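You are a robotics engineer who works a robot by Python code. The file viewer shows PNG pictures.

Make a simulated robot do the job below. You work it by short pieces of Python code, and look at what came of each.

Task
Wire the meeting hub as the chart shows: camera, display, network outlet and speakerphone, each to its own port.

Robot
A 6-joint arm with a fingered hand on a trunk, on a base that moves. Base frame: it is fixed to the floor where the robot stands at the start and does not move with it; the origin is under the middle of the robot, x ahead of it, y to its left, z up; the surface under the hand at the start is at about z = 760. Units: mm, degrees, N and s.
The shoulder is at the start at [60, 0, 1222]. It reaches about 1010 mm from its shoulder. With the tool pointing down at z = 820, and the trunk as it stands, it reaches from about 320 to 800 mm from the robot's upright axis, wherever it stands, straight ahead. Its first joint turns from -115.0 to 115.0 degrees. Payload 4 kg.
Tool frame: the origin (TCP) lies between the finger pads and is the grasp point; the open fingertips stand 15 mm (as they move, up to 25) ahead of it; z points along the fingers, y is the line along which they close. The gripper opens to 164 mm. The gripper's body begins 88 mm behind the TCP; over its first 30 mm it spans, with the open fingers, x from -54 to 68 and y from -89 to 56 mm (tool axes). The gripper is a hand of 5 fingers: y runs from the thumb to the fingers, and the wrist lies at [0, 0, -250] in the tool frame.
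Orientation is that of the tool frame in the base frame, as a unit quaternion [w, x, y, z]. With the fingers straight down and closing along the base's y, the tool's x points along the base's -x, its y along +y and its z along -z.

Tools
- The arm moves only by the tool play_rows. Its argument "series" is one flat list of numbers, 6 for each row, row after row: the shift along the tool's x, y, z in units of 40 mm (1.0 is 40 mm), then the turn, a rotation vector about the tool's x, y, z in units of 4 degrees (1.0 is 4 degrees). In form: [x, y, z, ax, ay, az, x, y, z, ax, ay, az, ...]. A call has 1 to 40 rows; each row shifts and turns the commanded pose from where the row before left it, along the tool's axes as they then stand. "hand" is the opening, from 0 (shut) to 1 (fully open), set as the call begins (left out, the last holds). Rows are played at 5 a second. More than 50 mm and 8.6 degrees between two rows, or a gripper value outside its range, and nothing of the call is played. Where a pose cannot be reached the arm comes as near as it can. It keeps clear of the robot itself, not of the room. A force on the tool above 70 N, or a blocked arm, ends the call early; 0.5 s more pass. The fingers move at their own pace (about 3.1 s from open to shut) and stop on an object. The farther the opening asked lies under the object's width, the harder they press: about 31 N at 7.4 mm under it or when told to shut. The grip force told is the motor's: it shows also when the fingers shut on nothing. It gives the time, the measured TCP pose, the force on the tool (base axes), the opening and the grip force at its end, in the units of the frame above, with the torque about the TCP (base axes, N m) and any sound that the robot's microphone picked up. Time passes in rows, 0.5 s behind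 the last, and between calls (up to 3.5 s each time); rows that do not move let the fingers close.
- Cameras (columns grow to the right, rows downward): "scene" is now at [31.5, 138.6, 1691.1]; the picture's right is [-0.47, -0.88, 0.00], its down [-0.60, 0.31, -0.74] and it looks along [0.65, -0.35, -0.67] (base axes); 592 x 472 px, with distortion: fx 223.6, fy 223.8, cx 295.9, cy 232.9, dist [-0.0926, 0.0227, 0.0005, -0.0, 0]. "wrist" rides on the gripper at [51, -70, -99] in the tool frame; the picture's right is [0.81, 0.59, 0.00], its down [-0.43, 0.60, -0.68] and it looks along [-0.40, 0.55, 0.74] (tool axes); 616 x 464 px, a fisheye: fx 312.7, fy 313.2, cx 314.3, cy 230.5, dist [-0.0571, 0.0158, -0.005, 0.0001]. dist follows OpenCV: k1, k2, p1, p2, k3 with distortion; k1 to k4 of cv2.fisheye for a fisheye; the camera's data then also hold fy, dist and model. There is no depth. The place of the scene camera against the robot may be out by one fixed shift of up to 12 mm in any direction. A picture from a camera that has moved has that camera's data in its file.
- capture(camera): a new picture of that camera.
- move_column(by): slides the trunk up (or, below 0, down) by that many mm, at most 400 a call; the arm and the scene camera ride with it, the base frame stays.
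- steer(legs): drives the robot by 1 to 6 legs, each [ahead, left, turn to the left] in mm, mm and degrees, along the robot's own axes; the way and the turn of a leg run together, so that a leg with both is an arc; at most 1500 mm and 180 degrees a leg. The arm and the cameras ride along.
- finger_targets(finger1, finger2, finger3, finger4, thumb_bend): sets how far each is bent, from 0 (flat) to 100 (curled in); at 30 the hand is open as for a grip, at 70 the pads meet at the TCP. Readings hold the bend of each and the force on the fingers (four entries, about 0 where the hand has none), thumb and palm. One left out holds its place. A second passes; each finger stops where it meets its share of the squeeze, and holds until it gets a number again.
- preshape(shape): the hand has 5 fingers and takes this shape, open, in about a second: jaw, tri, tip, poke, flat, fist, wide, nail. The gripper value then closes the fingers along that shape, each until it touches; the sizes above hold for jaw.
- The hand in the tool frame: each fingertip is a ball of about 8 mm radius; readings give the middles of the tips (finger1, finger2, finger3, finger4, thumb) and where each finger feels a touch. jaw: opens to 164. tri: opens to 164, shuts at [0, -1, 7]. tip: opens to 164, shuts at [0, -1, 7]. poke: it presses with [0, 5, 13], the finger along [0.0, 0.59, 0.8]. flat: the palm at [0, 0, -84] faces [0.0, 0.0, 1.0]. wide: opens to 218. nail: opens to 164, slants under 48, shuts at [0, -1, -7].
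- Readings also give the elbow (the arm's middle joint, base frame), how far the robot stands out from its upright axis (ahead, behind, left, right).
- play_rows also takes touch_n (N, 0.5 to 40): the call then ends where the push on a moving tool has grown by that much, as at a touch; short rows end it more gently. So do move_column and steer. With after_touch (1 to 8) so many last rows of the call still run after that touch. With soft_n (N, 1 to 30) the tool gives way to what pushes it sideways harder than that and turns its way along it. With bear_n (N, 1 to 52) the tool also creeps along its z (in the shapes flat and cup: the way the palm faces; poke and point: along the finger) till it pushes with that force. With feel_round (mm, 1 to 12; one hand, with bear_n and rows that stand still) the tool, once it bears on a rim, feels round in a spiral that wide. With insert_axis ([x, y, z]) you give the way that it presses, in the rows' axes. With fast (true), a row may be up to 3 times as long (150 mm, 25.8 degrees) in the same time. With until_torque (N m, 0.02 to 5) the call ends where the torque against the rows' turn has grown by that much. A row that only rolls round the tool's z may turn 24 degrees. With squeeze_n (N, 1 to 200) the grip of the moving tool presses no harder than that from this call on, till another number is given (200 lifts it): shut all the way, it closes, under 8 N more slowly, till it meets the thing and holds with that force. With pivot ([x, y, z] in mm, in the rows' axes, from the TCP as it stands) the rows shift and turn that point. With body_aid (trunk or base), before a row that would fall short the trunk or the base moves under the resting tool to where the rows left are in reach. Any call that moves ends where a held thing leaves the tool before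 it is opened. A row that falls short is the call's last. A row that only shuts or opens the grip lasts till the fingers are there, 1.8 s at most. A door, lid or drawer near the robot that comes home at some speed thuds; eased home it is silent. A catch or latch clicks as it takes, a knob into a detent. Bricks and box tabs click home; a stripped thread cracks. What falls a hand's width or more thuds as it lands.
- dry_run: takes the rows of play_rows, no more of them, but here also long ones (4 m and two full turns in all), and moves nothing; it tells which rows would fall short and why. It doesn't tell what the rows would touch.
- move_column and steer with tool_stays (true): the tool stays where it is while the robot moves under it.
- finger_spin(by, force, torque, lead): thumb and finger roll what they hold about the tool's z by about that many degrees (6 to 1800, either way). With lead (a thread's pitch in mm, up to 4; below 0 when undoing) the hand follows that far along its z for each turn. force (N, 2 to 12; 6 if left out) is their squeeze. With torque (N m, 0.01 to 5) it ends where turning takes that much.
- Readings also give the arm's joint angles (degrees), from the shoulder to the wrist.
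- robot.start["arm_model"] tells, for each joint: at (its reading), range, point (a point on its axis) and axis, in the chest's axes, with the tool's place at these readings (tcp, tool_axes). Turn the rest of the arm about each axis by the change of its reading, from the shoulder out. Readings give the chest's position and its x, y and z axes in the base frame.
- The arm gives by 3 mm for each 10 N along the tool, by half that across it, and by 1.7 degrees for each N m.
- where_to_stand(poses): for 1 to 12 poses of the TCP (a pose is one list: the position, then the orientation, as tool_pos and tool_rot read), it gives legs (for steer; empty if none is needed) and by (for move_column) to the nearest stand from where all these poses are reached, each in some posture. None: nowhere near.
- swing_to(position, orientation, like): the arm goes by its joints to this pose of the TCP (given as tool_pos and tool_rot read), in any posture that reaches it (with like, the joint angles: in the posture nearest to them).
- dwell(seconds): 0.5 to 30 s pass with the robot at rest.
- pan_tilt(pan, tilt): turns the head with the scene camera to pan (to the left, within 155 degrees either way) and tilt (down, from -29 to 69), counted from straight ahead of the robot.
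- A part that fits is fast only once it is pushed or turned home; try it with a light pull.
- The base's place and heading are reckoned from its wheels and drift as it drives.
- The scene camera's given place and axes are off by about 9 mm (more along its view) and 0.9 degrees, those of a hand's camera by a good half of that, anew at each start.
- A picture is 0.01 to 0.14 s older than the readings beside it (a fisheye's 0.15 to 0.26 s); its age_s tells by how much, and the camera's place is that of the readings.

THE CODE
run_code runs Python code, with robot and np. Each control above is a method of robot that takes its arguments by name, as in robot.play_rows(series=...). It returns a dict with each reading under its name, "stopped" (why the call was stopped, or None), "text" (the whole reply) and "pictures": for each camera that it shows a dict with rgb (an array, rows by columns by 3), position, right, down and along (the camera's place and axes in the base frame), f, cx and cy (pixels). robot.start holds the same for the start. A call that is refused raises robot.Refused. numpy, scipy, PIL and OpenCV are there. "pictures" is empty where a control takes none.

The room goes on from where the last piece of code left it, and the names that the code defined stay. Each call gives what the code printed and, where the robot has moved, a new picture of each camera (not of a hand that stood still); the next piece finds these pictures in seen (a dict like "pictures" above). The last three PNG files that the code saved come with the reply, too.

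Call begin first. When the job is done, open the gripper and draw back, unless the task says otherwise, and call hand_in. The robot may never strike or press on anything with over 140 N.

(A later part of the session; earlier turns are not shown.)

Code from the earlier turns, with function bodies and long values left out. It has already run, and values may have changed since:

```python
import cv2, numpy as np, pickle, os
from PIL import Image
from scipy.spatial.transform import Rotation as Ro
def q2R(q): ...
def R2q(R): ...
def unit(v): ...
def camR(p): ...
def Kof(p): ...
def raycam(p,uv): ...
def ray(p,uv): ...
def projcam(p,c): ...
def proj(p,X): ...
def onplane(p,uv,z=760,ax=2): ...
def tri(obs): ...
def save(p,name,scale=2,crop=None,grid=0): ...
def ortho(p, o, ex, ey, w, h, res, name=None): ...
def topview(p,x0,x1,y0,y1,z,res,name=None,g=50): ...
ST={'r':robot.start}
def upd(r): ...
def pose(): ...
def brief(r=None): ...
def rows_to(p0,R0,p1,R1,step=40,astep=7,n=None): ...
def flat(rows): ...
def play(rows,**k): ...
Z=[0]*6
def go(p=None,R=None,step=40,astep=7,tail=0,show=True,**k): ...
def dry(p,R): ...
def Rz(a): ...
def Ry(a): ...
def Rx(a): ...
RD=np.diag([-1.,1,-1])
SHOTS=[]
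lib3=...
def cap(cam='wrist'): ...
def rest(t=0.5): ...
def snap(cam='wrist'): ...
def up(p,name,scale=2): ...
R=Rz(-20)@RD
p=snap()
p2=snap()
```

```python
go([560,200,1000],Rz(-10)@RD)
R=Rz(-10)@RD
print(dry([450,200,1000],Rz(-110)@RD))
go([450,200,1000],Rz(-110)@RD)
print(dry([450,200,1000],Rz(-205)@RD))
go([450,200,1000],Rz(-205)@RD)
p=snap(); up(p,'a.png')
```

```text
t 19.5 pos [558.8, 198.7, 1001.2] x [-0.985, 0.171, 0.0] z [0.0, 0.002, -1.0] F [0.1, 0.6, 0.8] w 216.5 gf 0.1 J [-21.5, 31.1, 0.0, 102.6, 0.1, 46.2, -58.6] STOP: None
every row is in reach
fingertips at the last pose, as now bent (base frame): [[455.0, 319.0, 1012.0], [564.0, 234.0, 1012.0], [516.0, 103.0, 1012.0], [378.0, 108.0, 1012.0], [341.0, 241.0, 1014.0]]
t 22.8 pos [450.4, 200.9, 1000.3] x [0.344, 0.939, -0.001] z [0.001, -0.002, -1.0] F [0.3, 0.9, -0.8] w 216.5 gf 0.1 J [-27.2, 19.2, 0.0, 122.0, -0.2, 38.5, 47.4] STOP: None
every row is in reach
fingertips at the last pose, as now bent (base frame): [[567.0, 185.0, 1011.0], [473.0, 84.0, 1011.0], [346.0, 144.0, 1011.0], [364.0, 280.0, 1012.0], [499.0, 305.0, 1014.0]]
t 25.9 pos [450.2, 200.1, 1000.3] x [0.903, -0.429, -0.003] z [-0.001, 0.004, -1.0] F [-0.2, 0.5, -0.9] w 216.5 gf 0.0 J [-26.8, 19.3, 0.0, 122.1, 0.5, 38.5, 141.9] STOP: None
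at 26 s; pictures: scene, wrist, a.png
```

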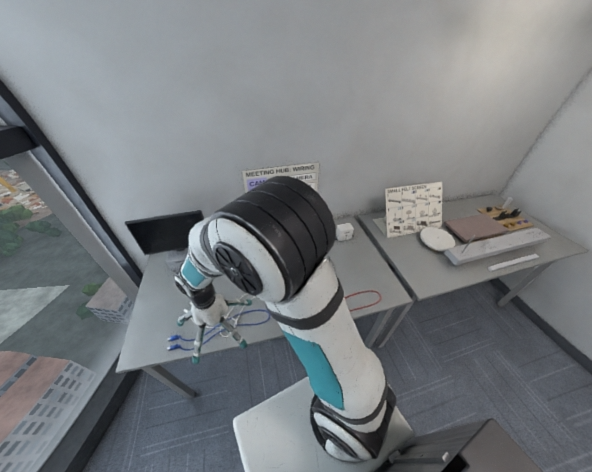

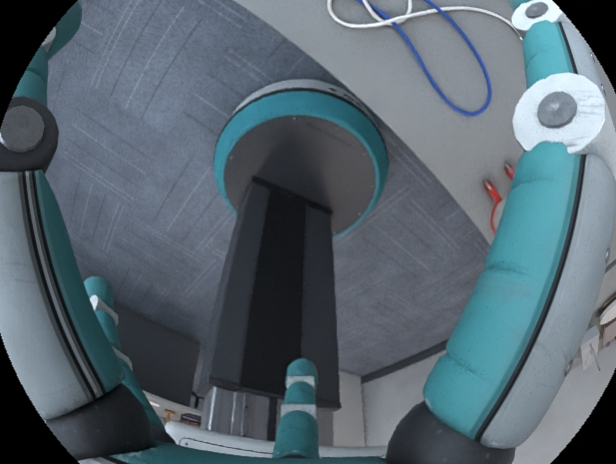

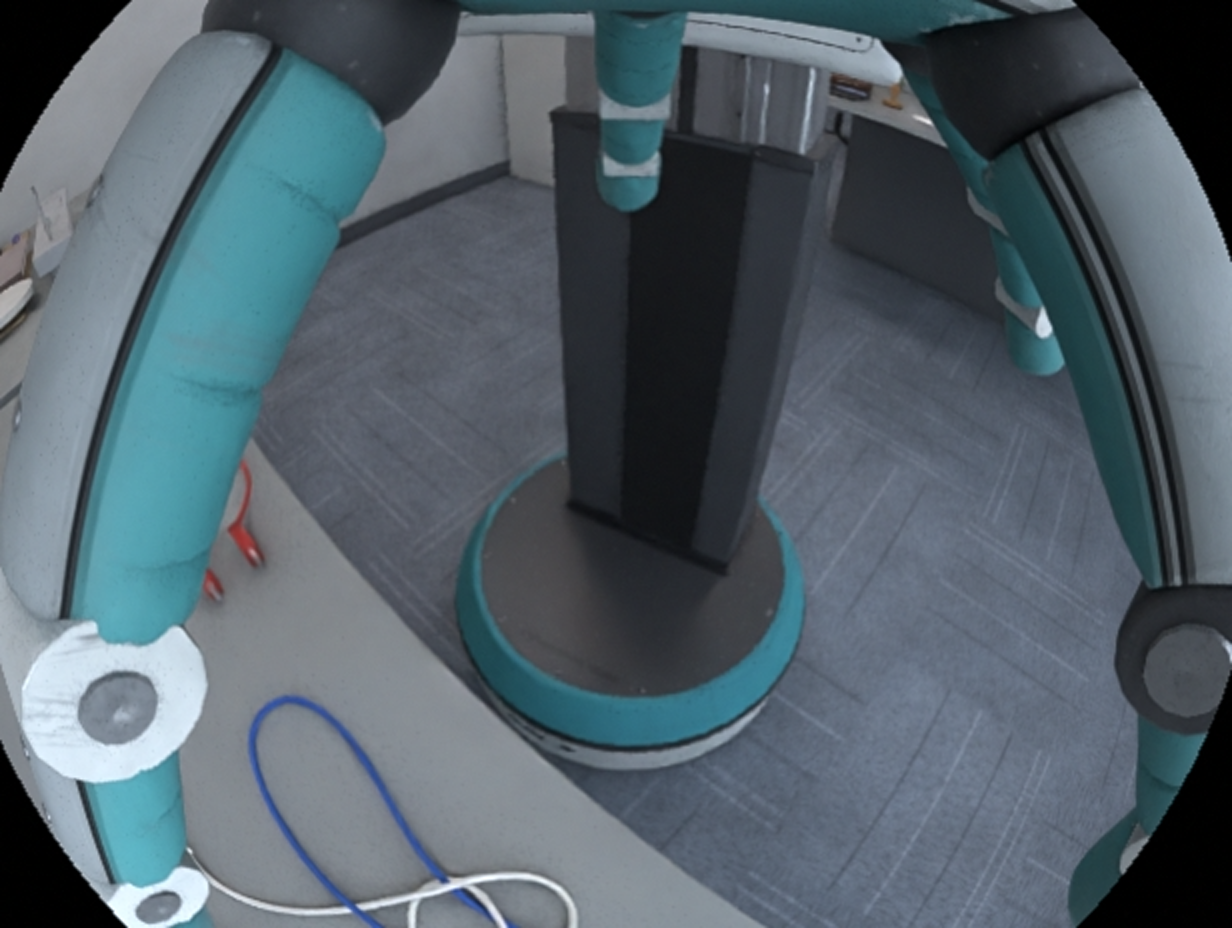

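```python
go([450,200,1000],Rz(-110)@RD,show=False)
go([450,200,1000],Rz(-13)@RD)
upd(robot.preshape(shape='tip'))
r=play([Z]*10,hand=0.1); print(r['fingertips'],r['bend'],r['grip_width'])
for b in [10,20,30,40,50,60]:
    r=upd(robot.finger_targets(finger4=b,finger1=b)); print(b,r['fingertips'],r['bend'],r['finger forces'])
r=upd(robot.finger_targets(finger4=0,finger1=0,finger2=30,finger3=30,thumb_bend=30)); 
for b in [60,70,80,90,100]:
    r=upd(robot.finger_targets(finger4=b)); r=rest(1); print(b,r['fingertips'][3],r['bend'],r['finger forces'])
```

```text
t 32.7 pos [450.9, 201.2, 999.1] x [-0.974, 0.224, 0.003] z [-0.001, 0.006, -1.0] F [0.1, 0.5, 0.8] w 216.5 gf 0.1 J [-26.9, 19.5, 0.0, 122.0, 0.8, 38.3, -50.7] STOP: None
[[110.8, -36.2, -8.4], [9.3, 13.1, 7.0], [-10.4, 13.2, 7.0], [-111.0, -36.2, -8.3], [0.5, -16.3, 5.9]] [0.0, 66.0, 66.0, 0.0, 66.0] 16.4
10 [[113.9, -37.4, -11.9], [9.3, 13.1, 7.0], [-10.4, 13.2, 7.0], [-113.6, -36.3, -11.9], [0.5, -16.3, 5.9]] [0.0, 66.0, 66.0, 0.0, 66.0] [0.0, 0.0, 0.1, 0.0, 0.0, 0.1]
20 [[106.7, -33.8, -5.1], [9.3, 13.1, 7.0], [-10.4, 13.2, 7.0], [-106.8, -34.8, -5.0], [0.5, -16.3, 5.9]] [11.0, 66.0, 66.0, 11.0, 66.0] [0.0, 0.1, 0.0, 0.0, 0.1, 0.0]
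30 [[93.3, -30.3, 3.8], [9.3, 13.1, 7.0], [-10.4, 13.2, 7.0], [-92.9, -29.9, 4.2], [0.5, -16.3, 5.9]] [22.0, 66.0, 66.0, 23.0, 66.0] [0.1, 0.0, 0.1, 0.0, 0.0, 0.0]
40 [[88.0, -27.5, 6.0], [9.3, 13.1, 7.0], [-10.4, 13.2, 7.0], [-74.2, -24.5, 6.3], [0.5, -16.3, 5.9]] [28.0, 66.0, 66.0, 36.0, 66.0] [0.1, 0.1, 0.1, 0.0, 0.0, 0.0]
50 [[49.6, -16.4, 8.9], [9.3, 13.1, 7.0], [-10.4, 13.2, 7.0], [-47.1, -14.5, 7.0], [0.3, -16.6, 7.0]] [48.0, 66.0, 66.0, 50.0, 66.0] [0.0, 0.0, 0.0, 0.0, 0.0, 0.0]
60 [[27.1, -8.9, 6.8], [9.3, 13.1, 7.0], [-10.4, 13.2, 7.0], [-26.9, -8.6, 6.8], [0.3, -16.6, 7.0]] [60.0, 66.0, 66.0, 60.0, 66.0] [0.1, 0.0, 0.0, 0.0, 0.0, 0.1]
60 [-26.6, -8.8, 6.4] [1.0, 30.0, 30.0, 60.0, 31.0] [0.1, 0.0, 0.1, 0.0, 0.0, 0.0]
70 [-8.8, -2.9, 6.5] [1.0, 30.0, 30.0, 70.0, 32.0] [0.0, 0.0, 0.0, 0.0, 0.0, 0.0]
80 [8.6, 3.3, -8.7] [1.0, 30.0, 30.0, 80.0, 32.0] [0.0, 0.0, 0.0, 0.1, 0.0, 0.0]
90 [16.8, 5.8, -27.1] [1.0, 30.0, 30.0, 90.0, 31.0] [0.1, 0.0, 0.1, 0.0, 0.0, 0.0]
100 [20.6, 6.9, -46.6] [1.0, 30.0, 30.0, 100.0, 31.0] [0.0, 0.0, 0.0, 0.0, 0.0, 0.0]
at 57 s; pictures: scene, wrist
```

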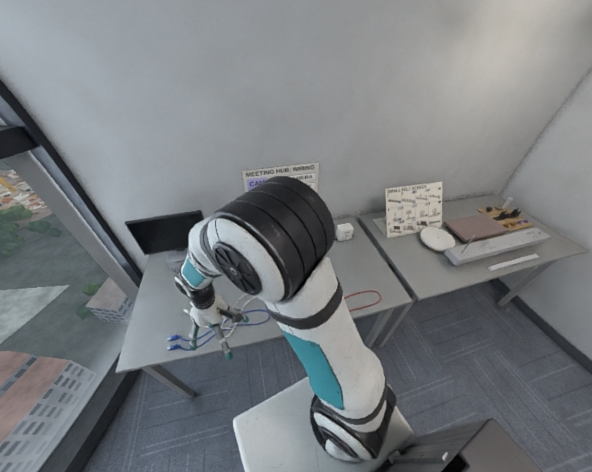

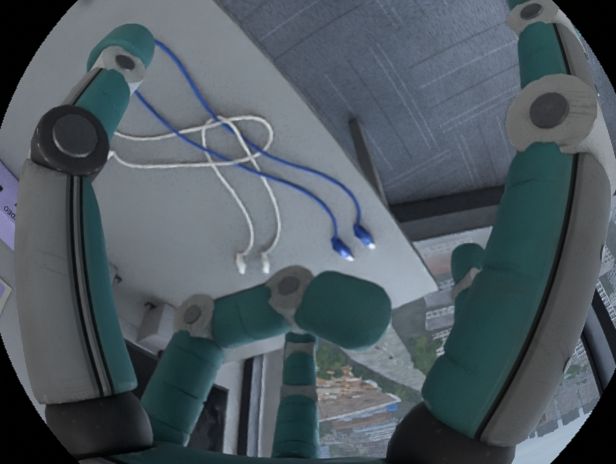

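```python
upd(robot.preshape(shape='wide'))
r=upd(robot.steer(legs=[[0,0,-12.8],[150,190,0]])); print(r['text'])
upd(robot.pan_tilt(pan=0,tilt=48))
```

```text
time_s: 60.8
tool_pos: [675.7, 247.2, 998.6]
tool_rot: [-0.001, 0.227, 0.974, 0.003]
ft_force: [-0.5, 0.6, 0.5]
wrist_torque: [-0.02, -0.04, -0.01]
grip_width: 218.1
gripper_force: 0.1
shape: wide
bend: [0.0, 0.0, 0.0, 0.0, 0.0]
finger forces: [0.0, 0.1, 0.1, 0.0, 0.0, 0.0]
fingertips: [[112.1, -36.6, -11.3], [69.7, 96.1, -11.4], [-68.8, 95.7, -11.5], [-113.0, -36.2, -11.4], [-0.1, -117.6, -12.6]]
joint angles: [-26.9, 19.5, 0.0, 122.0, 0.7, 38.4, -50.4]
elbow: [401.1, 178.5, 1541.5]
trunk travel left (down, up): [-750.0, 240.0]
robot x, y, heading: [191.2, 157.0, -13.0]
stands out: [565.0, 336.0, 324.0, 308.0]
chest position: [193.8, 153.0, 1221.0]
chest axes: [[0.9741, -0.2261, -0.0013], [0.2261, 0.9741, -0.0018], [0.0017, 0.0015, 1.0]]
head pan, tilt: [-27.9, 42.3]
at 62 s; pictures: scene, wrist
```

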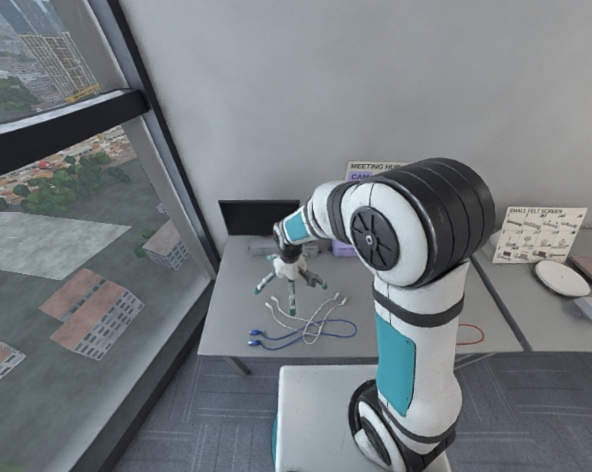

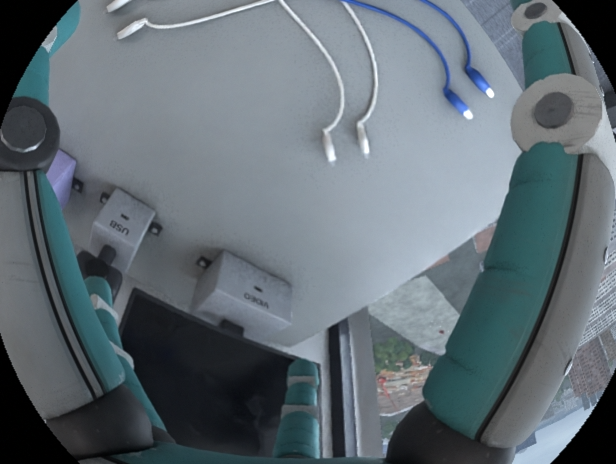

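```python
lib4=r'''
FR={'R':Rz(12.8),'t':np.zeros(3)}   # desk = R*base + t
CMD={}
LOG=[]
def pose(r=None):
    r=r or ST['r']; return FR['R']@np.array(r['tool_pos'],float)+FR['t'], FR['R']@q2R(r['tool_rot'])
def force(r=None):
    r=r or ST['r']; return FR['R']@np.array(r.get('mean force',r['ft_force']),float)
def torque(r=None):
    r=r or ST['r']; return FR['R']@np.array(r['wrist_torque'],float)
def sync():
    CMD['p'],CMD['R']=pose()
def rv(R): return np.degrees(Ro.from_matrix(R).as_rotvec())
def Rv(v): return Ro.from_rotvec(np.radians(np.array(v,float))).as_matrix()
def brief(r=None):
    r=r or ST['r']; p,R=pose(r)
    print('t',r['time_s'],'pos',p.round(1),'dcmd',(p-CMD['p']).round(1),rv(R@CMD['R'].T).round(1),'F',force(r).round(1),'w',r['grip_width'],'J',np.round(r['joint angles']).astype(int),'STOP: '+str(r['stopped']) if r['stopped'] else '', [ (k,r[k]) for k in r if 'sound' in k or 'hear' in k])
def play(rows,**k):
    r=upd(robot.play_rows(series=flat(rows),**k))
    if r['stopped'] or 'bear_n' in k or 'soft_n' in k: sync()
    else:
        for w in rows:
            w=np.array(w,float); CMD['p']=CMD['p']+CMD['R']@w[:3]*40; CMD['R']=CMD['R']@Rv(w[3:]*4)
    LOG.append((r['time_s'],CMD['p'].copy(),CMD['R'].copy(),pose()))
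    return r
def go(p=None,R=None,step=40,astep=7,tail=0,show=True,**k):
    p0,R0=CMD['p'],CMD['R']
    if p is None: p=p0
    if R is None: R=R0
    rows=rows_to(p0,R0,p,R,step,astep)+[Z]*tail
    while rows:
        r=play(rows[:40],**k); rows=rows[40:]
        if r['stopped']: break
    if show or r['stopped']: brief()
    return r
def mv(d,**k): return go(CMD['p']+np.array(d,float),**k)
def dry(p,R):
    r=robot.dry_run(series=flat(rows_to(CMD['p'],CMD['R'],p,R,60,10)))
    return r['text'].split('fingertips at')[0]
def cap(cam='wrist'):
    r=robot.capture(camera=cam); p=dict(r['pictures'][cam])
    p['position']=FR['R']@p['position']+FR['t']
    for k in('right','down','along'): p[k]=FR['R']@p[k]
    p['tp'],p['tR']=pose(); p['cp'],p['cR']=CMD['p'].copy(),CMD['R'].copy()
    p['id']=len(SHOTS); p['cam']=cam; p['read']={k:v for k,v in ST['r'].items() if k not in('pictures','text')}; SHOTS.append(p)
    return p
def mosaic(ims,name,cols=2):
    h=max(i.shape[0] for i in ims); w=max(i.shape[1] for i in ims)
    rows=-(-len(ims)//cols); M=np.zeros((h*rows,w*cols,3),np.uint8)
    for k,i in enumerate(ims): M[k//cols*h:k//cols*h+i.shape[0],k%cols*w:k%cols*w+i.shape[1]]=i
    Image.fromarray(M).save(name)
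'''
open('lib4.py','w').write(lib4); exec(lib4)
rest(); sync()
def ori(yaw=0,lean=0,roll=0,spin=0):
    # spin about tool z first (as world yaw), then lean back (about desk y), then yaw
    return Rz(yaw)@Ry(-lean)@Rx(roll)@Rz(spin)@RD
CAL=[]
views=[([720,60,900],ori(0,15,0,-54)),([740,140,870],ori(-20,20,0,-54)),([740,-20,870],ori(25,20,0,-54)),([770,50,870],ori(0,30,0,-54)),
       ([740,50,880],ori(0,20,20,-54)),([740,50,880],ori(0,20,-20,-54)),([730,0,880],ori(0,10,0,-20)),([730,100,880],ori(0,10,0,-90))]
for P_,R_ in views:
    t=dry(P_,R_)
    if 'every row' not in t: print(t); continue
    go(P_,R_,show=False); p=snap(); brief(); CAL.append(p)
mosaic([p['rgb'][::-1,::-1] for p in CAL],'a.png',3)
```

```text
t 65.7 pos [719.   57.5 899.8] dcmd [-1.  -2.5 -0.2] [ 0.1 -0.  -0.1] F [-0.  -0.6 -0.1] w 218.1 J [ 16  36   0 117  19  14 -71]  []
t 68.0 pos [739.8 138.4 869.8] dcmd [-0.2 -1.6 -0.2] [-0.   0.2  0.2] F [0.2 0.1 0.4] w 218.1 J [  3  40   0 118 -61   6  41]  []
would fall short: row 2, 3 (row 2: the arm can't take that pose from this posture; short by 28.0 mm and 8.0 degrees; another posture of the arm reaches the last pose; with body_aid the robot looks for a place from which the rows are in reach)

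would fall short: row 1, 2, 3 (row 1: the arm can't take that pose from this posture; short by 7.0 mm and 2.0 degrees; another posture of the arm reaches the last pose; with body_aid the robot looks for a place from which the rows are in reach)

would fall short: row 1, 2, 3, 4 (row 1: the arm can't take that pose from this posture; short by 12.0 mm and 4.0 degrees; another posture of the arm reaches the last pose; with body_aid the robot looks for a place from which the rows are in reach)

t 69.6 pos [739.5  47.7 879.5] dcmd [-0.5 -2.3 -0.5] [ 0.2  0.1 -0.1] F [-0.1 -0.1  0. ] w 218.1 J [  7  41   0 117 -90  17  48]  []
t 72.2 pos [730.8  -0.6 880. ] dcmd [ 0.8 -0.6  0. ] [ 0.3 -0.3 -0.1] F [-0.2 -0.   0. ] w 218.1 J [  22   43    0  106   11   22 -102]  []
t 75.0 pos [730.2  99.6 879.6] dcmd [ 0.2 -0.4 -0.4] [ 0.1  0.1 -0.1] F [-0.   0.1 -0.1] w 218.1 J [ 11  40   0 112   6  18 -16]  []
at 75 s; pictures: scene, wrist, a.png
```

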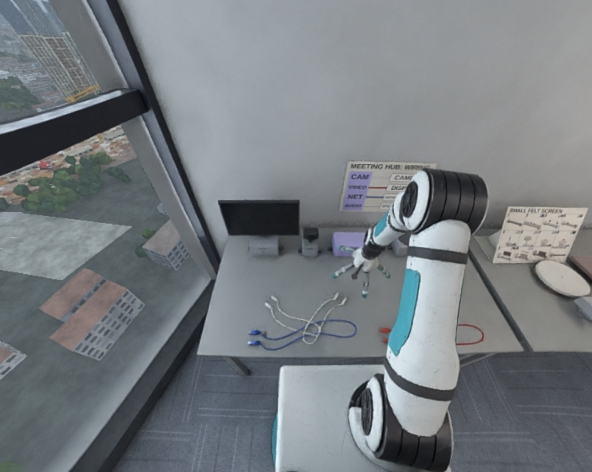

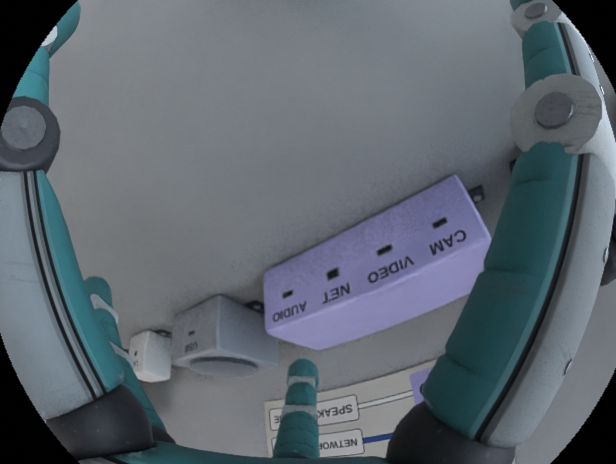

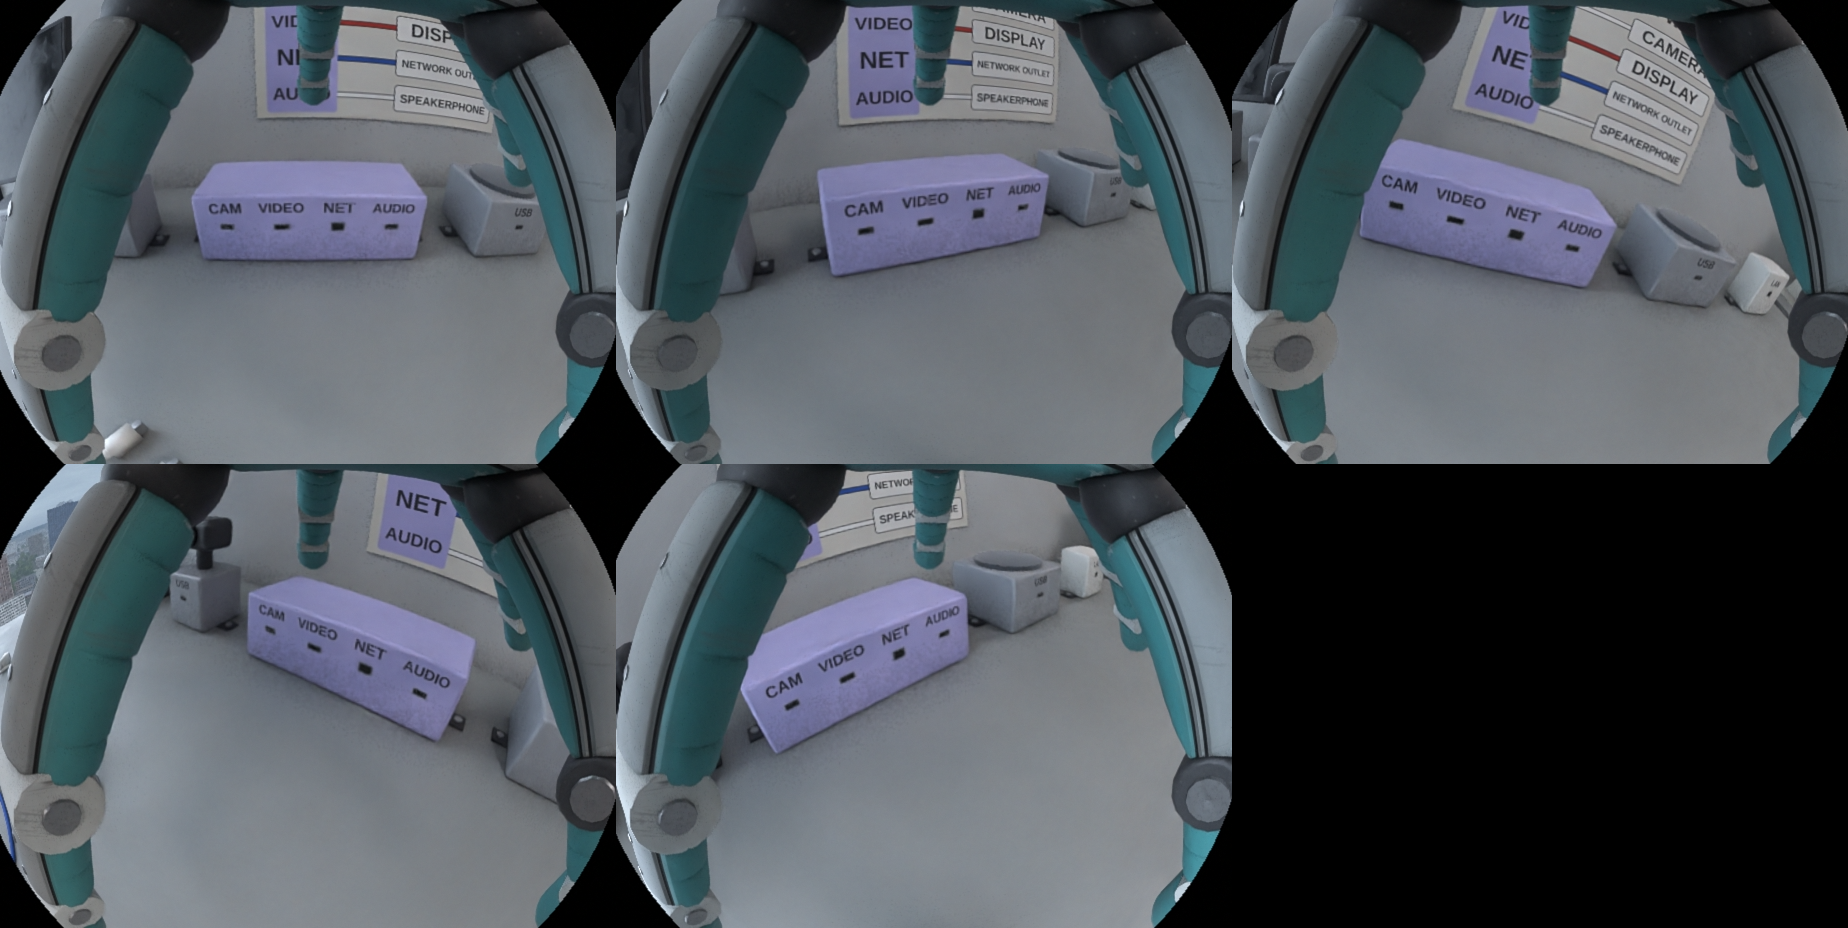

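```python
go([700,100,950],ori(0,10,0,-54))
r=upd(robot.move_column(by=-200,tool_stays=True)); rest(); brief(); print(r['chest position'], r['stopped'])
sync()
views=[([740,-20,870],ori(25,20,0,-54)),([770,50,870],ori(0,30,0,-54)),
       ([740,50,890],ori(0,20,20,-54)),([740,50,890],ori(0,20,-25,-54)),([700,50,980],ori(0,30,0,-54)),([760,50,960],ori(0,-10,0,-54)),([750,160,880],ori(0,15,0,-110)),([750,-50,880],ori(0,15,0,0))]
for P_,R_ in views:
    t=dry(P_,R_)
    if 'every row' not in t: print(t); continue
    go(P_,R_,show=False); p=snap(); brief(); CAL.append(p)
mosaic([p['rgb'][::-1,::-1] for p in CAL[5:]],'a.png',3)
print(ST['r']['chest position'])
```

```text
t 76.6 pos [699.9  99.3 950.9] dcmd [-0.1 -0.7  0.9] [-0.4 -0.   0.2] F [0.3 0.3 0.7] w 218.1 J [ 11  28   0 119   5  23 -52]  []
t 80.6 pos [699.8  98.9 950.9] dcmd [-0.2 -1.1  0.9] [-0.2 -0.1  0. ] F [ 0.3 -0.2  0.1] w 218.1 J [ 11   7   0 113   2  50 -49]  []
[193.5, 152.4, 1021.1] None
t 82.4 pos [739.3 -20.8 868.2] dcmd [-0.7 -0.8 -1.8] [0.4 0.1 0.1] F [-0.1 -0.  -0.2] w 218.1 J [  29   23    0  106   25   41 -108]  []
t 84.3 pos [768.6  51.  868. ] dcmd [-1.4  1.  -2. ] [ 0.4 -0.1 -0.1] F [-0.3  0.   0.6] w 218.1 J [ 18  17   0 118  31  18 -82]  []
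t 86.1 pos [740.7  50.  888.8] dcmd [ 0.7  0.  -1.2] [ 0.2 -0.  -0.3] F [-0.1 -0.1  0. ] w 218.1 J [ 27  21   0 109  37  48 -91]  []
t 88.5 pos [740.4  50.3 888.3] dcmd [ 0.4  0.3 -1.7] [0.5 0.  0.1] F [ 0.6  0.2 -0.6] w 218.1 J [  4  15   0 118 -45  33  -1]  []
t 90.3 pos [700.8  52.8 980.2] dcmd [0.8 2.8 0.2] [ 0.3  0.2 -0.1] F [-0.1  0.2 -0.1] w 218.1 J [ 21  -2   0 124  20  32 -72]  []
t 93.0 pos [761.3  50.7 958. ] dcmd [ 1.3  0.7 -2. ] [0.3 0.  0. ] F [ 0.  -0.1 -0. ] w 218.1 J [ 13  30   0  79  -2  80 -49]  []
t 96.4 pos [751.9 160.5 880.8] dcmd [1.9 0.5 0.8] [ 0.3 -0.1  0.1] F [-0.   0.1 -0.1] w 218.1 J [  4  16   0 113   2  36  14]  []
t 101.1 pos [749.8 -50.7 878.5] dcmd [-0.2 -0.7 -1.5] [ 0.5  0.3 -0.2] F [-0.3  0.1 -0.3] w 218.1 J [  27   24    0  102   11   41 -124]  []
[193.8, 151.2, 1021.3]
at 101 s; pictures: scene, wrist, a.png
```

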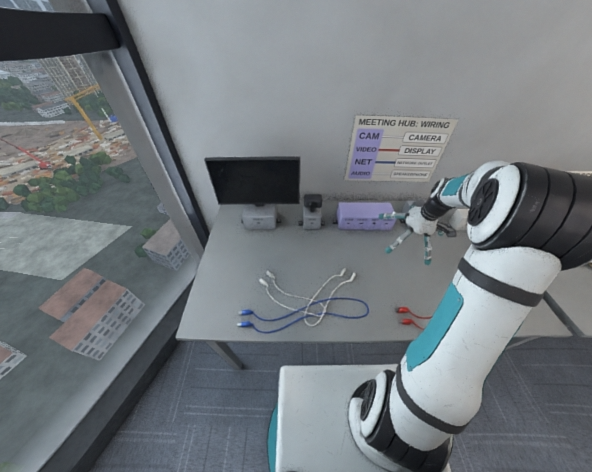

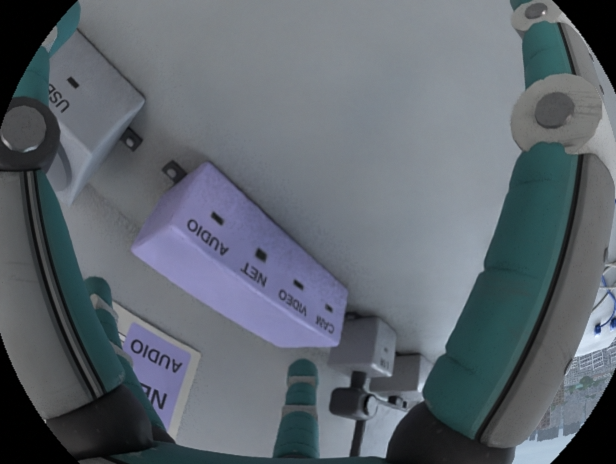

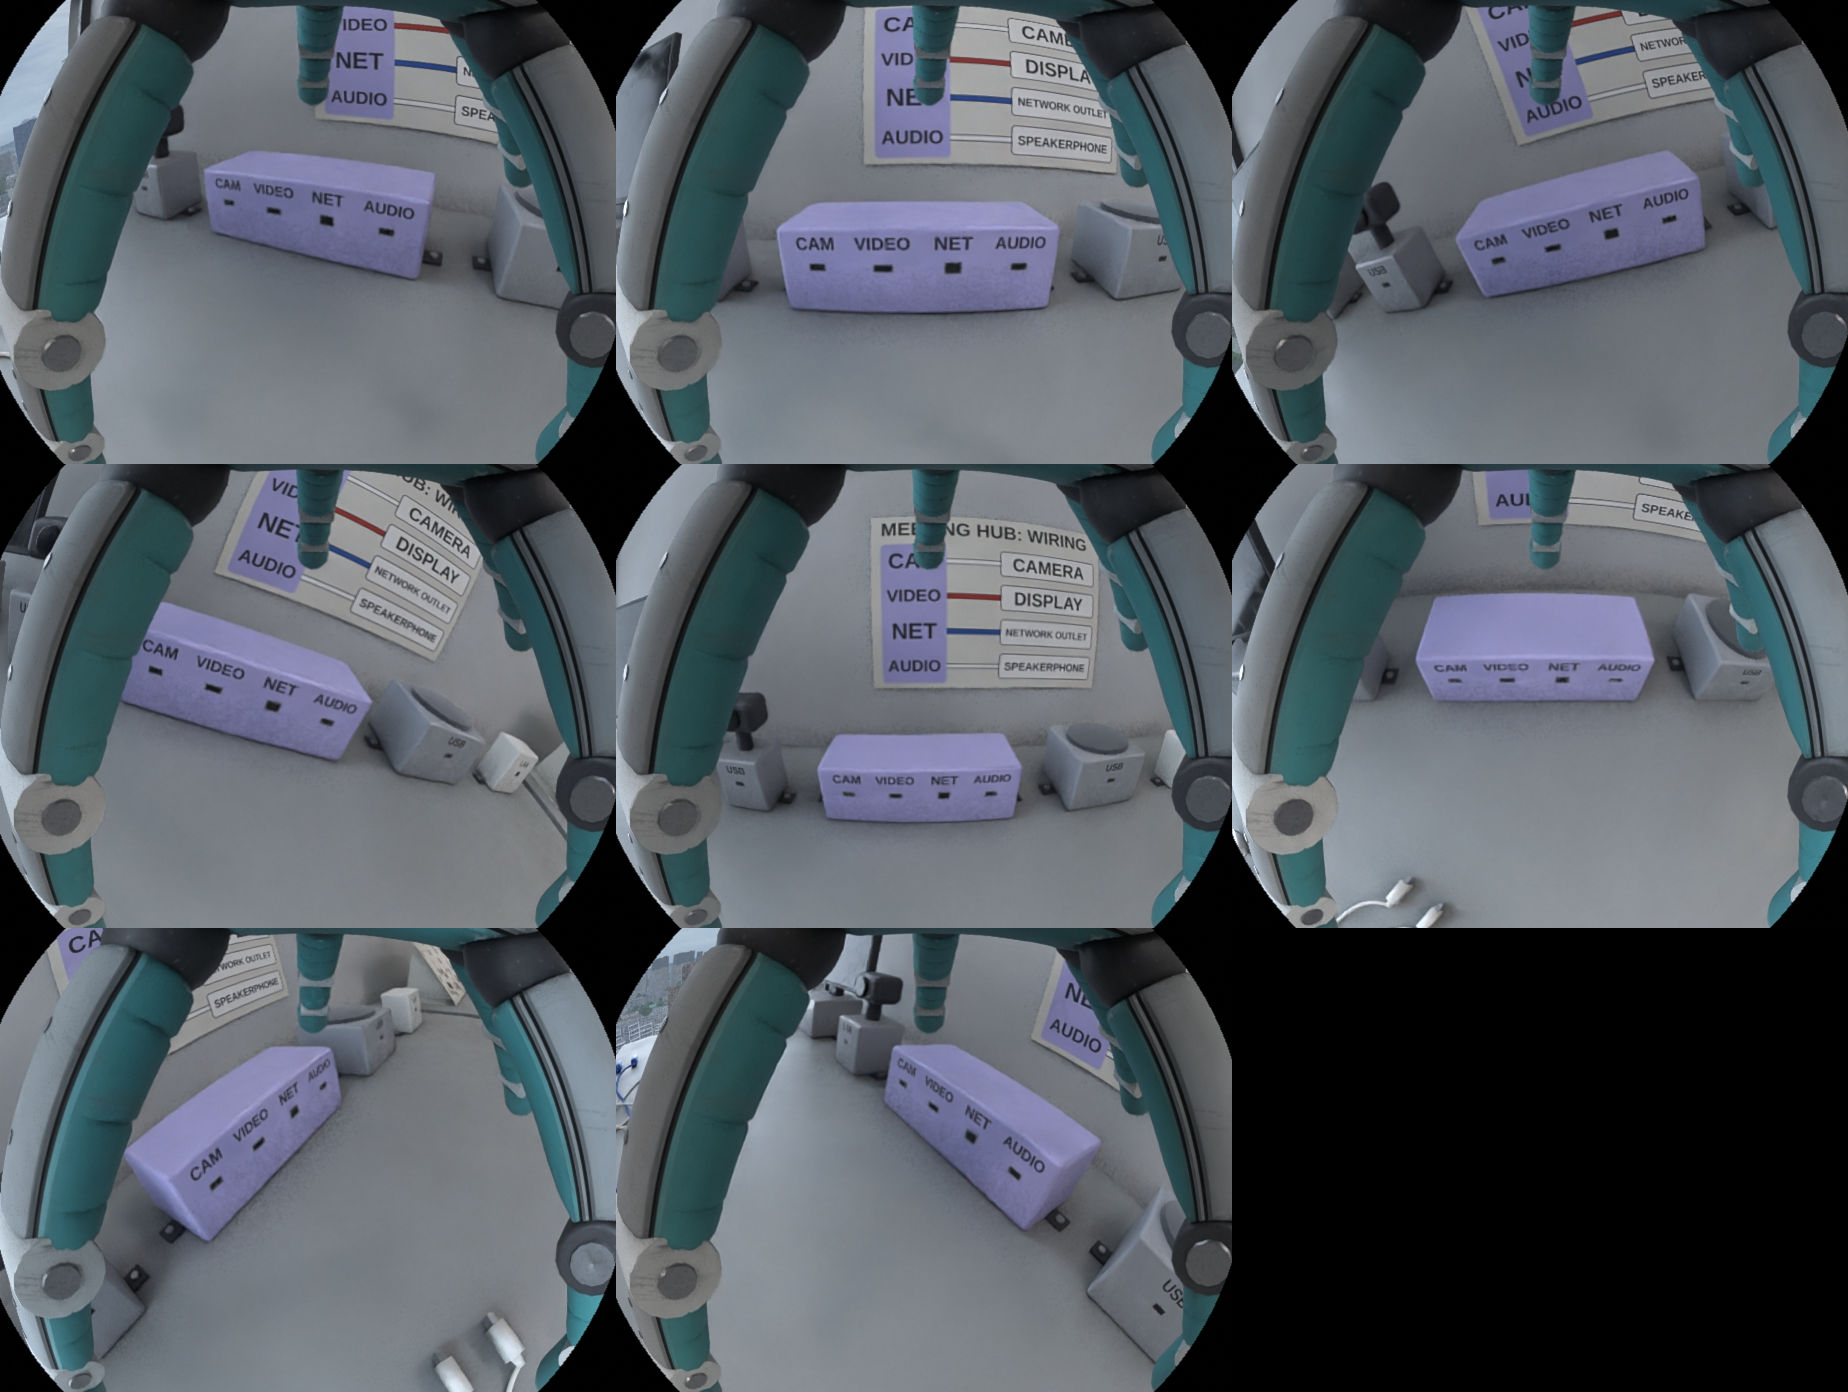

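```python
def f180(x,y): return (615-x,463-y)
a=CAL[5]; b=CAL[1]; c=CAL[6]
pts={'CAM':[(229,202),(866-616,231),(817-616,267)],'VIDEO':[(273,211),(925-616,221),(883-616,268)],'NET':[(326,220),(978-616,213),(953-616,268)],'AUDIO':[(386,232),(1022-616,207),(1018-616,266)]}
X0={}
for k,v in pts.items():
    X0[k],e=tri([(p,f180(*q)) for p,q in zip((a,b,c),v)]); print(k,X0[k],e)
# chart corner (bottom-left of purple block)
for nm,v in {'bl':[(CAL[6],(874-616,157)),(CAL[9],(884-616,683-464)),(CAL[5],(326,116))]}.items():
    print(tri([(p,f180(*q)) for p,q in v]))
print(tri([(CAL[9],f180(739-616,784-464)),(CAL[7],f180(1386-1232,285)),(CAL[3],f180(183,597-464))]))
print(tri([(CAL[9],f180(1111-616,780-464)),(CAL[8],f180(448,756-464)),(CAL[12],f180(1158-616,1309-928))]))
ims=[ortho(p,[888,180,850],[0,-1,0],[0,0,-1],270,100,.5) for p in CAL]
mosaic(ims,'a.png',3)
```

```text
CAM [884.8  135.58 805.93] [[0.5, -1.8], [0.4, 0.8], [-0.4, 1.4]]
VIDEO [883.06  77.68 806.6 ] [[-0.1, -1.2], [-0.2, -0.0], [0.5, 1.5]]
NET [880.66  20.08 807.94] [[-0.2, -2.2], [-0.4, 0.2], [1.1, 2.2]]
AUDIO [879.28 -36.61 808.42] [[0.1, -2.3], [-0.2, 0.6], [0.7, 1.6]]
(array([1110.36,  109.64,  881.39]), [[-1.6, -1.3], [0.7, 0.4], [0.7, 0.9]])
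(array([887.49, 295.37, 804.67]), [[-0.4, 2.4], [0.9, 2.1], [1.6, -4.2]])
(array([ 873.35, -208.76,  814.9 ]), [[1.6, 2.8], [-1.0, 0.6], [3.7, -5.9]])
at 101 s; pictures: a.png
```

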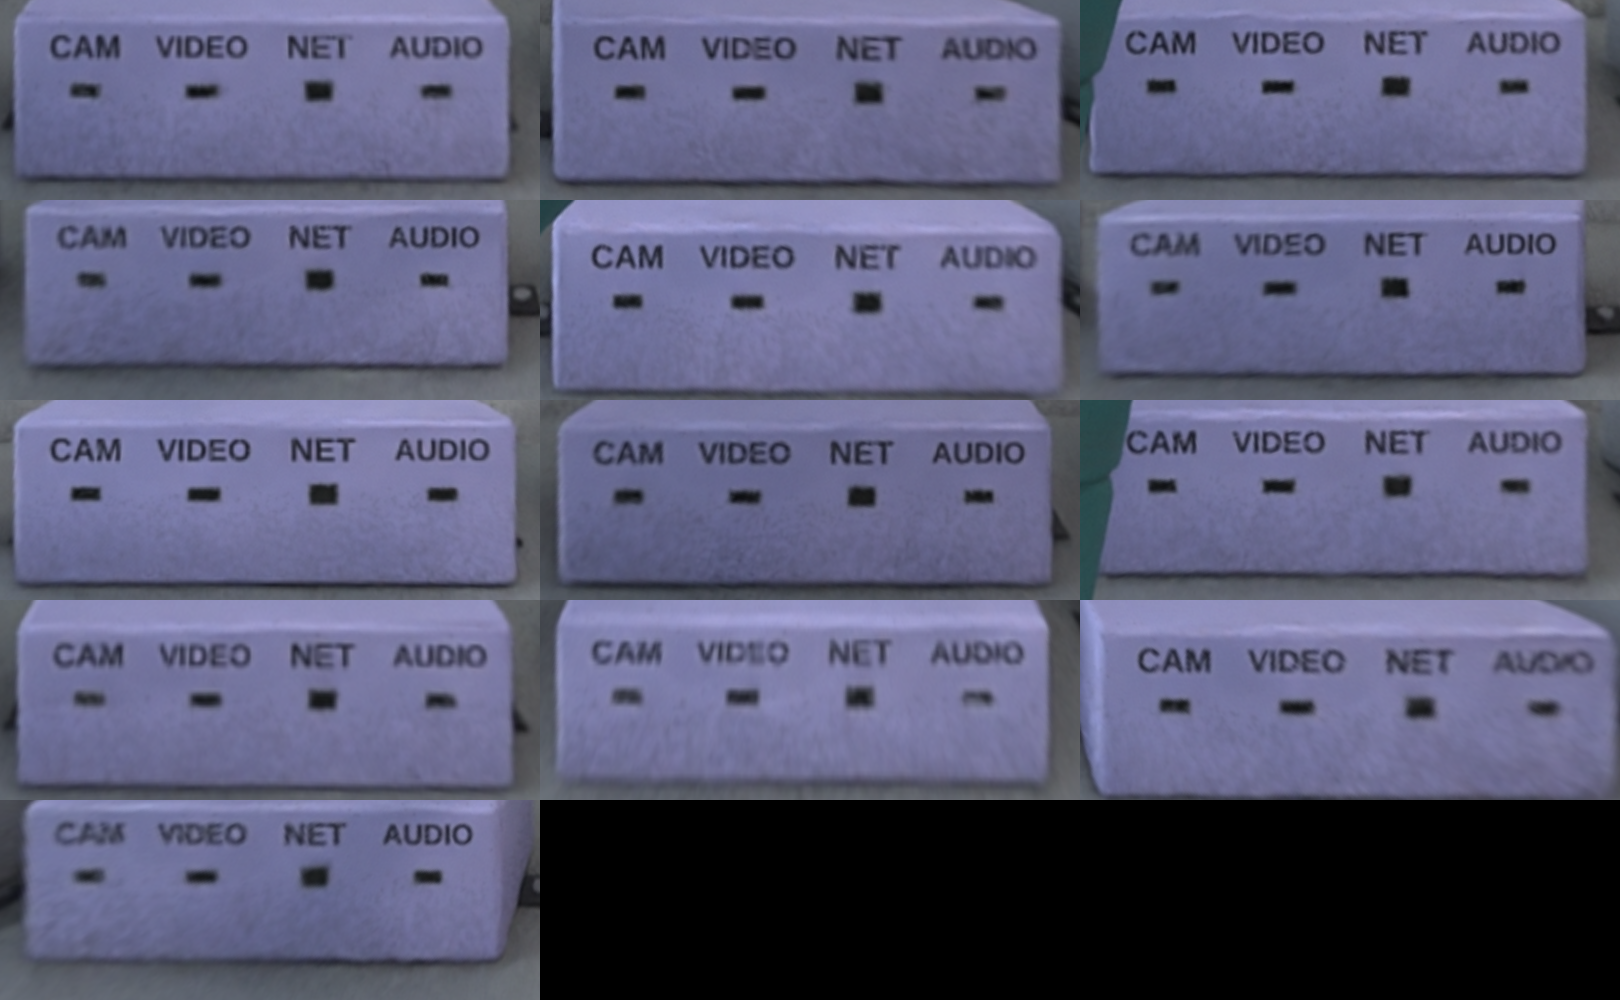

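```python
lib5=r'''
from scipy.optimize import least_squares
def gray(im): return cv2.cvtColor(im,cv2.COLOR_RGB2GRAY).astype(np.float32)
def patch(p,X,hw,hh,res=.4):
    return gray(ortho(p,[X[0],X[1]+hw,X[2]+hh],[0,-1,0],[0,0,-1],2*hw+res*1.01,2*hh+res*1.01,res))
def match(p,X,T,hw,hh,sr=12,res=.4):
    I=patch(p,X,hw+sr,hh+sr,res)
    m=cv2.matchTemplate(I,T,cv2.TM_CCOEFF_NORMED)
    _,mx,_,(i,j)=cv2.minMaxLoc(m)
    if i in(0,m.shape[1]-1) or j in(0,m.shape[0]-1): return None,0
    di=(m[j,i-1]-m[j,i+1])/(2*(m[j,i-1]-2*m[j,i]+m[j,i+1])); dj=(m[j-1,i]-m[j+1,i])/(2*(m[j-1,i]-2*m[j,i]+m[j+1,i]))
    Y=np.array([X[0],X[1]+sr-(i+di)*res,X[2]+sr-(j+dj)*res])
    return proj(p,Y)[0],mx
def withcam(p,pos,R):
    q=dict(p); q['position']=pos; q['right'],q['down'],q['along']=R[:,0],R[:,1],R[:,2]; return q
'''
exec(lib5)
# nominal camera in tool
ct=np.mean([p['tR'].T@(p['position']-p['tp']) for p in CAL],0)
Rc=Ro.from_matrix([p['tR'].T@camR(p) for p in CAL]).mean().as_matrix()
print(ct,np.std([p['tR'].T@(p['position']-p['tp']) for p in CAL],0),'\n',Rc)
ref=CAL[6]; ref2=CAL[9]
FE=[]
def addf(name,refp,uv,u,hw,hh):
    X=onplane(refp,uv,u,0)[0]; FE.append(dict(n=name,X=X,hw=hw,hh=hh,ref=refp['id'],uv=np.array(uv,float)))
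for k,v in pts.items(): addf(k,ref,f180(*v[2]),884,12,8)
for k,q in {'tCAM':(814,244),'tVID':(881,244),'tNET':(953,244),'tAUD':(1020,243)}.items(): addf(k,ref,f180(q[0]-616,q[1]),884,22,10)
for k,q in {'cAUD':(914,666),'cNET':(914,631),'cVID':(914,596),'cSPK':(1045,667),'cNO':(1046,634),'cDIS':(1047,602),'cCAM':(1048,569)}.items(): addf(k,ref2,f180(q[0]-616,q[1]-464),1110,36,20)
addf('tSPK',CAL[8],f180(457,742-464),880,20,10)
addf('tUSB',CAL[7],f180(1376-1232,271),884,20,10)
views={p['id']:p for p in CAL}
def findobs(views,FE,sr=14,thr=.75):
    obs=[]
    for fi,f in enumerate(FE):
        rp=views[f['ref']]; Xr=onplane(rp,f['uv'],f['X'][0],0)[0]
        T=patch(rp,Xr,f['hw'],f['hh'])
        for vi,p in views.items():
            uv=proj(p,f['X'])[0]
            if not(20<uv[0]<596 and 8<uv[1]<456): continue
            q,s=match(p,f['X'],T,f['hw'],f['hh'],sr if f['X'][0]<1000 else sr*2-4)
            if s>thr: obs.append((fi,vi,q,s))
    return obs
obs=findobs(views,FE); print(len(obs))
ids=list(views)
def BA(obs,sp=.8,sa=.15,src='t'):
    nF=len(FE)
    def unpack(x):
        return x[:3],x[3:6],x[6:6+3*nF].reshape(-1,3),x[6+3*nF:].reshape(-1,6)
    def cams(x):
        dt,dr,X,E=unpack(x); out={}
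        for k,vi in enumerate(ids):
            p=SHOTS[vi]; R=Rv(E[k,3:])@p[src+'R']; t=p[src+'p']+E[k,:3]
            out[vi]=withcam(p,t+R@(ct+dt),R@Rc@Rv(dr))
        return out
    byv={vi:[o for o in obs if o[1]==vi] for vi in ids}
    def res(x):
        dt,dr,X,E=unpack(x); C=cams(x); r=[]
        for vi,os_ in byv.items():
            if os_: r.append(((proj(C[vi],X[[o[0] for o in os_]])-np.array([o[2] for o in os_]))/.25).ravel())
        r+= [E[:,:3].ravel()/sp,E[:,3:].ravel()/sa,dt/6,dr/.8]
        return np.concatenate(r)
    x0=np.r_[np.zeros(6),np.array([f['X'] for f in FE]).ravel(),np.zeros(6*len(ids))]
    s=least_squares(res,x0,loss='soft_l1',f_scale=1.5)
    cov=np.linalg.pinv(s.jac.T@s.jac)
    return unpack(s.x),cams(s.x),s,np.sqrt(np.diag(cov))
for it in range(2):
    (dt,dr,X,E),C,s,sd=BA(obs)
    for f,x in zip(FE,X): f['X']=x
    print(dt,dr,sd[:6],'rms px',np.sqrt(np.mean(s.fun[:2*len(obs)]**2))*.25,'med',np.median(abs(s.fun[:2*len(obs)]))*.25)
    if it==0: obs=findobs(C,FE,4,.8); print(len(obs))
for f in FE: print(f['n'],f['X'],sum(o[0]==FE.index(f) for o in obs) if False else '')
print(E)
print(np.array([np.r_[SHOTS[v]['cp']-SHOTS[v]['tp'],rv(SHOTS[v]['cR']@SHOTS[v]['tR'].T)] for v in ids]))
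```

```text
[ 49.94 -69.43 -98.99] [0.97 1.08 0.87] 
 [[ 0.81 -0.43 -0.4 ]
 [ 0.59  0.6   0.55]
 [ 0.   -0.68  0.74]]
155
[3.54 8.48 8.19] [-0.02  0.33  0.08] [1.07 1.14 1.21 0.11 0.16 0.16] rms px 0.06551356130302224 med 0.03392901830119399
155
[3.65 8.7  8.23] [-0.01  0.28  0.11] [1.09 1.17 1.2  0.11 0.17 0.17] rms px 0.06627912842734313 med 0.03431588443496025
CAM [883.51 142.76 804.89] 
VIDEO [883.4   86.64 804.77] 
NET [883.2   30.49 804.44] 
AUDIO [882.88 -24.89 804.9 ] 
tCAM [883.82 142.98 825.21] 
tVID [883.59  87.26 825.32] 
tNET [883.4   30.9  824.91] 
tAUD [883.1  -24.39 825.17] 
cAUD [1109.64   66.14  907.97] 
cNET [1109.78   65.66  968.21] 
cVID [1110.14   64.93 1027.6 ] 
cSPK [1108.57 -172.77  908.11] 
cNO [1108.21 -170.14  968.8 ] 
cDIS [1108.7  -170.22 1026.89] 
cCAM [1109.21 -172.41 1087.76] 
tSPK [ 882.58 -201.35  825.66] 
tUSB [884.4  300.7  825.83] 
[[-0.4   1.15 -0.53  0.04  0.02  0.03]
 [-0.52 -0.6   0.85 -0.04 -0.   -0.02]
 [ 0.79  0.55 -0.05  0.   -0.02 -0.02]
 [-0.83 -0.37  0.21  0.02  0.01  0.04]
 [ 0.29 -0.91  0.08 -0.01 -0.01  0.  ]
 [-0.09  0.06  0.04  0.04 -0.06 -0.04]
 [ 0.47 -0.35 -0.24 -0.06 -0.05 -0.02]
 [-0.55  0.53 -0.15 -0.04  0.04  0.09]
 [ 0.26  0.34  0.17 -0.02  0.   -0.  ]
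 [ 0.15 -0.93  0.02  0.02 -0.   -0.02]
 [-0.1   0.13  1.32  0.04 -0.07 -0.09]
 [ 0.05  0.14 -1.    0.02  0.07  0.05]
 [ 0.42  0.22 -0.45 -0.04  0.09 -0.02]]
[[ 0.98  2.47  0.2  -0.14  0.02  0.14]
 [ 0.19  1.56  0.2   0.04 -0.23 -0.24]
 [ 0.5   2.28  0.5  -0.17 -0.08  0.08]
 [-0.8   0.61  0.   -0.28  0.25  0.08]
 [-0.17  0.36  0.4  -0.05 -0.13  0.07]
 [ 0.71  0.83  1.8  -0.37 -0.11 -0.1 ]
 [ 1.39 -0.95  2.   -0.35  0.08  0.06]
 [-0.72 -0.05  1.2  -0.23  0.02  0.27]
 [-0.36 -0.28  1.7  -0.49 -0.03 -0.11]
 [-0.82 -2.78 -0.2  -0.33 -0.17  0.06]
 [-1.28 -0.72  2.   -0.35 -0.04 -0.03]
 [-1.93 -0.48 -0.8  -0.26  0.08 -0.1 ]
 [ 0.25  0.65  1.5  -0.53 -0.25  0.22]]
at 101 s; pictures: none, as the robot has not moved
```

```python
CT=ct+dt; RC=Rc@Rv(dr); print(CT,RC)
def fixcam(p):
    R=p['tR']@RC; p['position']=p['tp']+p['tR']@CT; p['right'],p['down'],p['along']=R[:,0],R[:,1],R[:,2]; return p
_cap=cap
def cap(cam='wrist'):
    p=_cap(cam)
    return fixcam(p) if cam=='wrist' else p
for v in ids: SHOTS[v].update({k:C[v][k] for k in('position','right','down','along')})
def toolcam(p): return withcam(p,CT,RC)
def look(p,X,half=40,res=.12,upv=(0,0,1)):
    # virtual pinhole view aimed at X, upright
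    a=unit(np.array(X,float)-p['position']); r=unit(np.cross(a,upv)); d=np.cross(a,r)
    return ortho(p,np.array(X)-r*half-d*half*.75,r,d,2*half,1.5*half,res)
PV=[]
Xw=np.array([668,178,767.])
for P_,R_ in [([665,178,810],ori(0,0,0,-54)),([665,178,830],ori(-70,20,0,-54)),([665,178,830],ori(60,20,0,-54))]:
    t=dry(P_,R_)
    if 'every row' not in t: print(t); continue
    go(P_,R_,show=False); p=snap(); brief(); PV.append(p)
mosaic([look(p,Xw,55,.15) for p in PV],'a.png',2)
```

```text
[ 53.59 -60.72 -90.75] [[ 0.81 -0.43 -0.39]
 [ 0.59  0.59  0.55]
 [-0.   -0.68  0.74]]
t 104.4 pos [667.1 178.1 809.5] dcmd [ 2.1  0.1 -0.5] [0.3 0.  0.3] F [ 0.1  0.2 -0. ] w 218.1 J [  1  20   0 119   0  41 -38]  []
t 107.6 pos [665.  179.1 829.2] dcmd [ 0.   1.1 -0.8] [ 0.2  0.2 -0.1] F [-0.1  0.2  0.2] w 218.1 J [ -9  16   0 123 -31  40  67]  []
t 112.4 pos [665.9 178.7 829.7] dcmd [ 0.9  0.7 -0.3] [ 0.4  0.2 -0. ] F [0.1 0.  0.1] w 218.1 J [  12   15    0  125   33   38 -134]  []
at 112 s; pictures: scene, wrist, a.png
```

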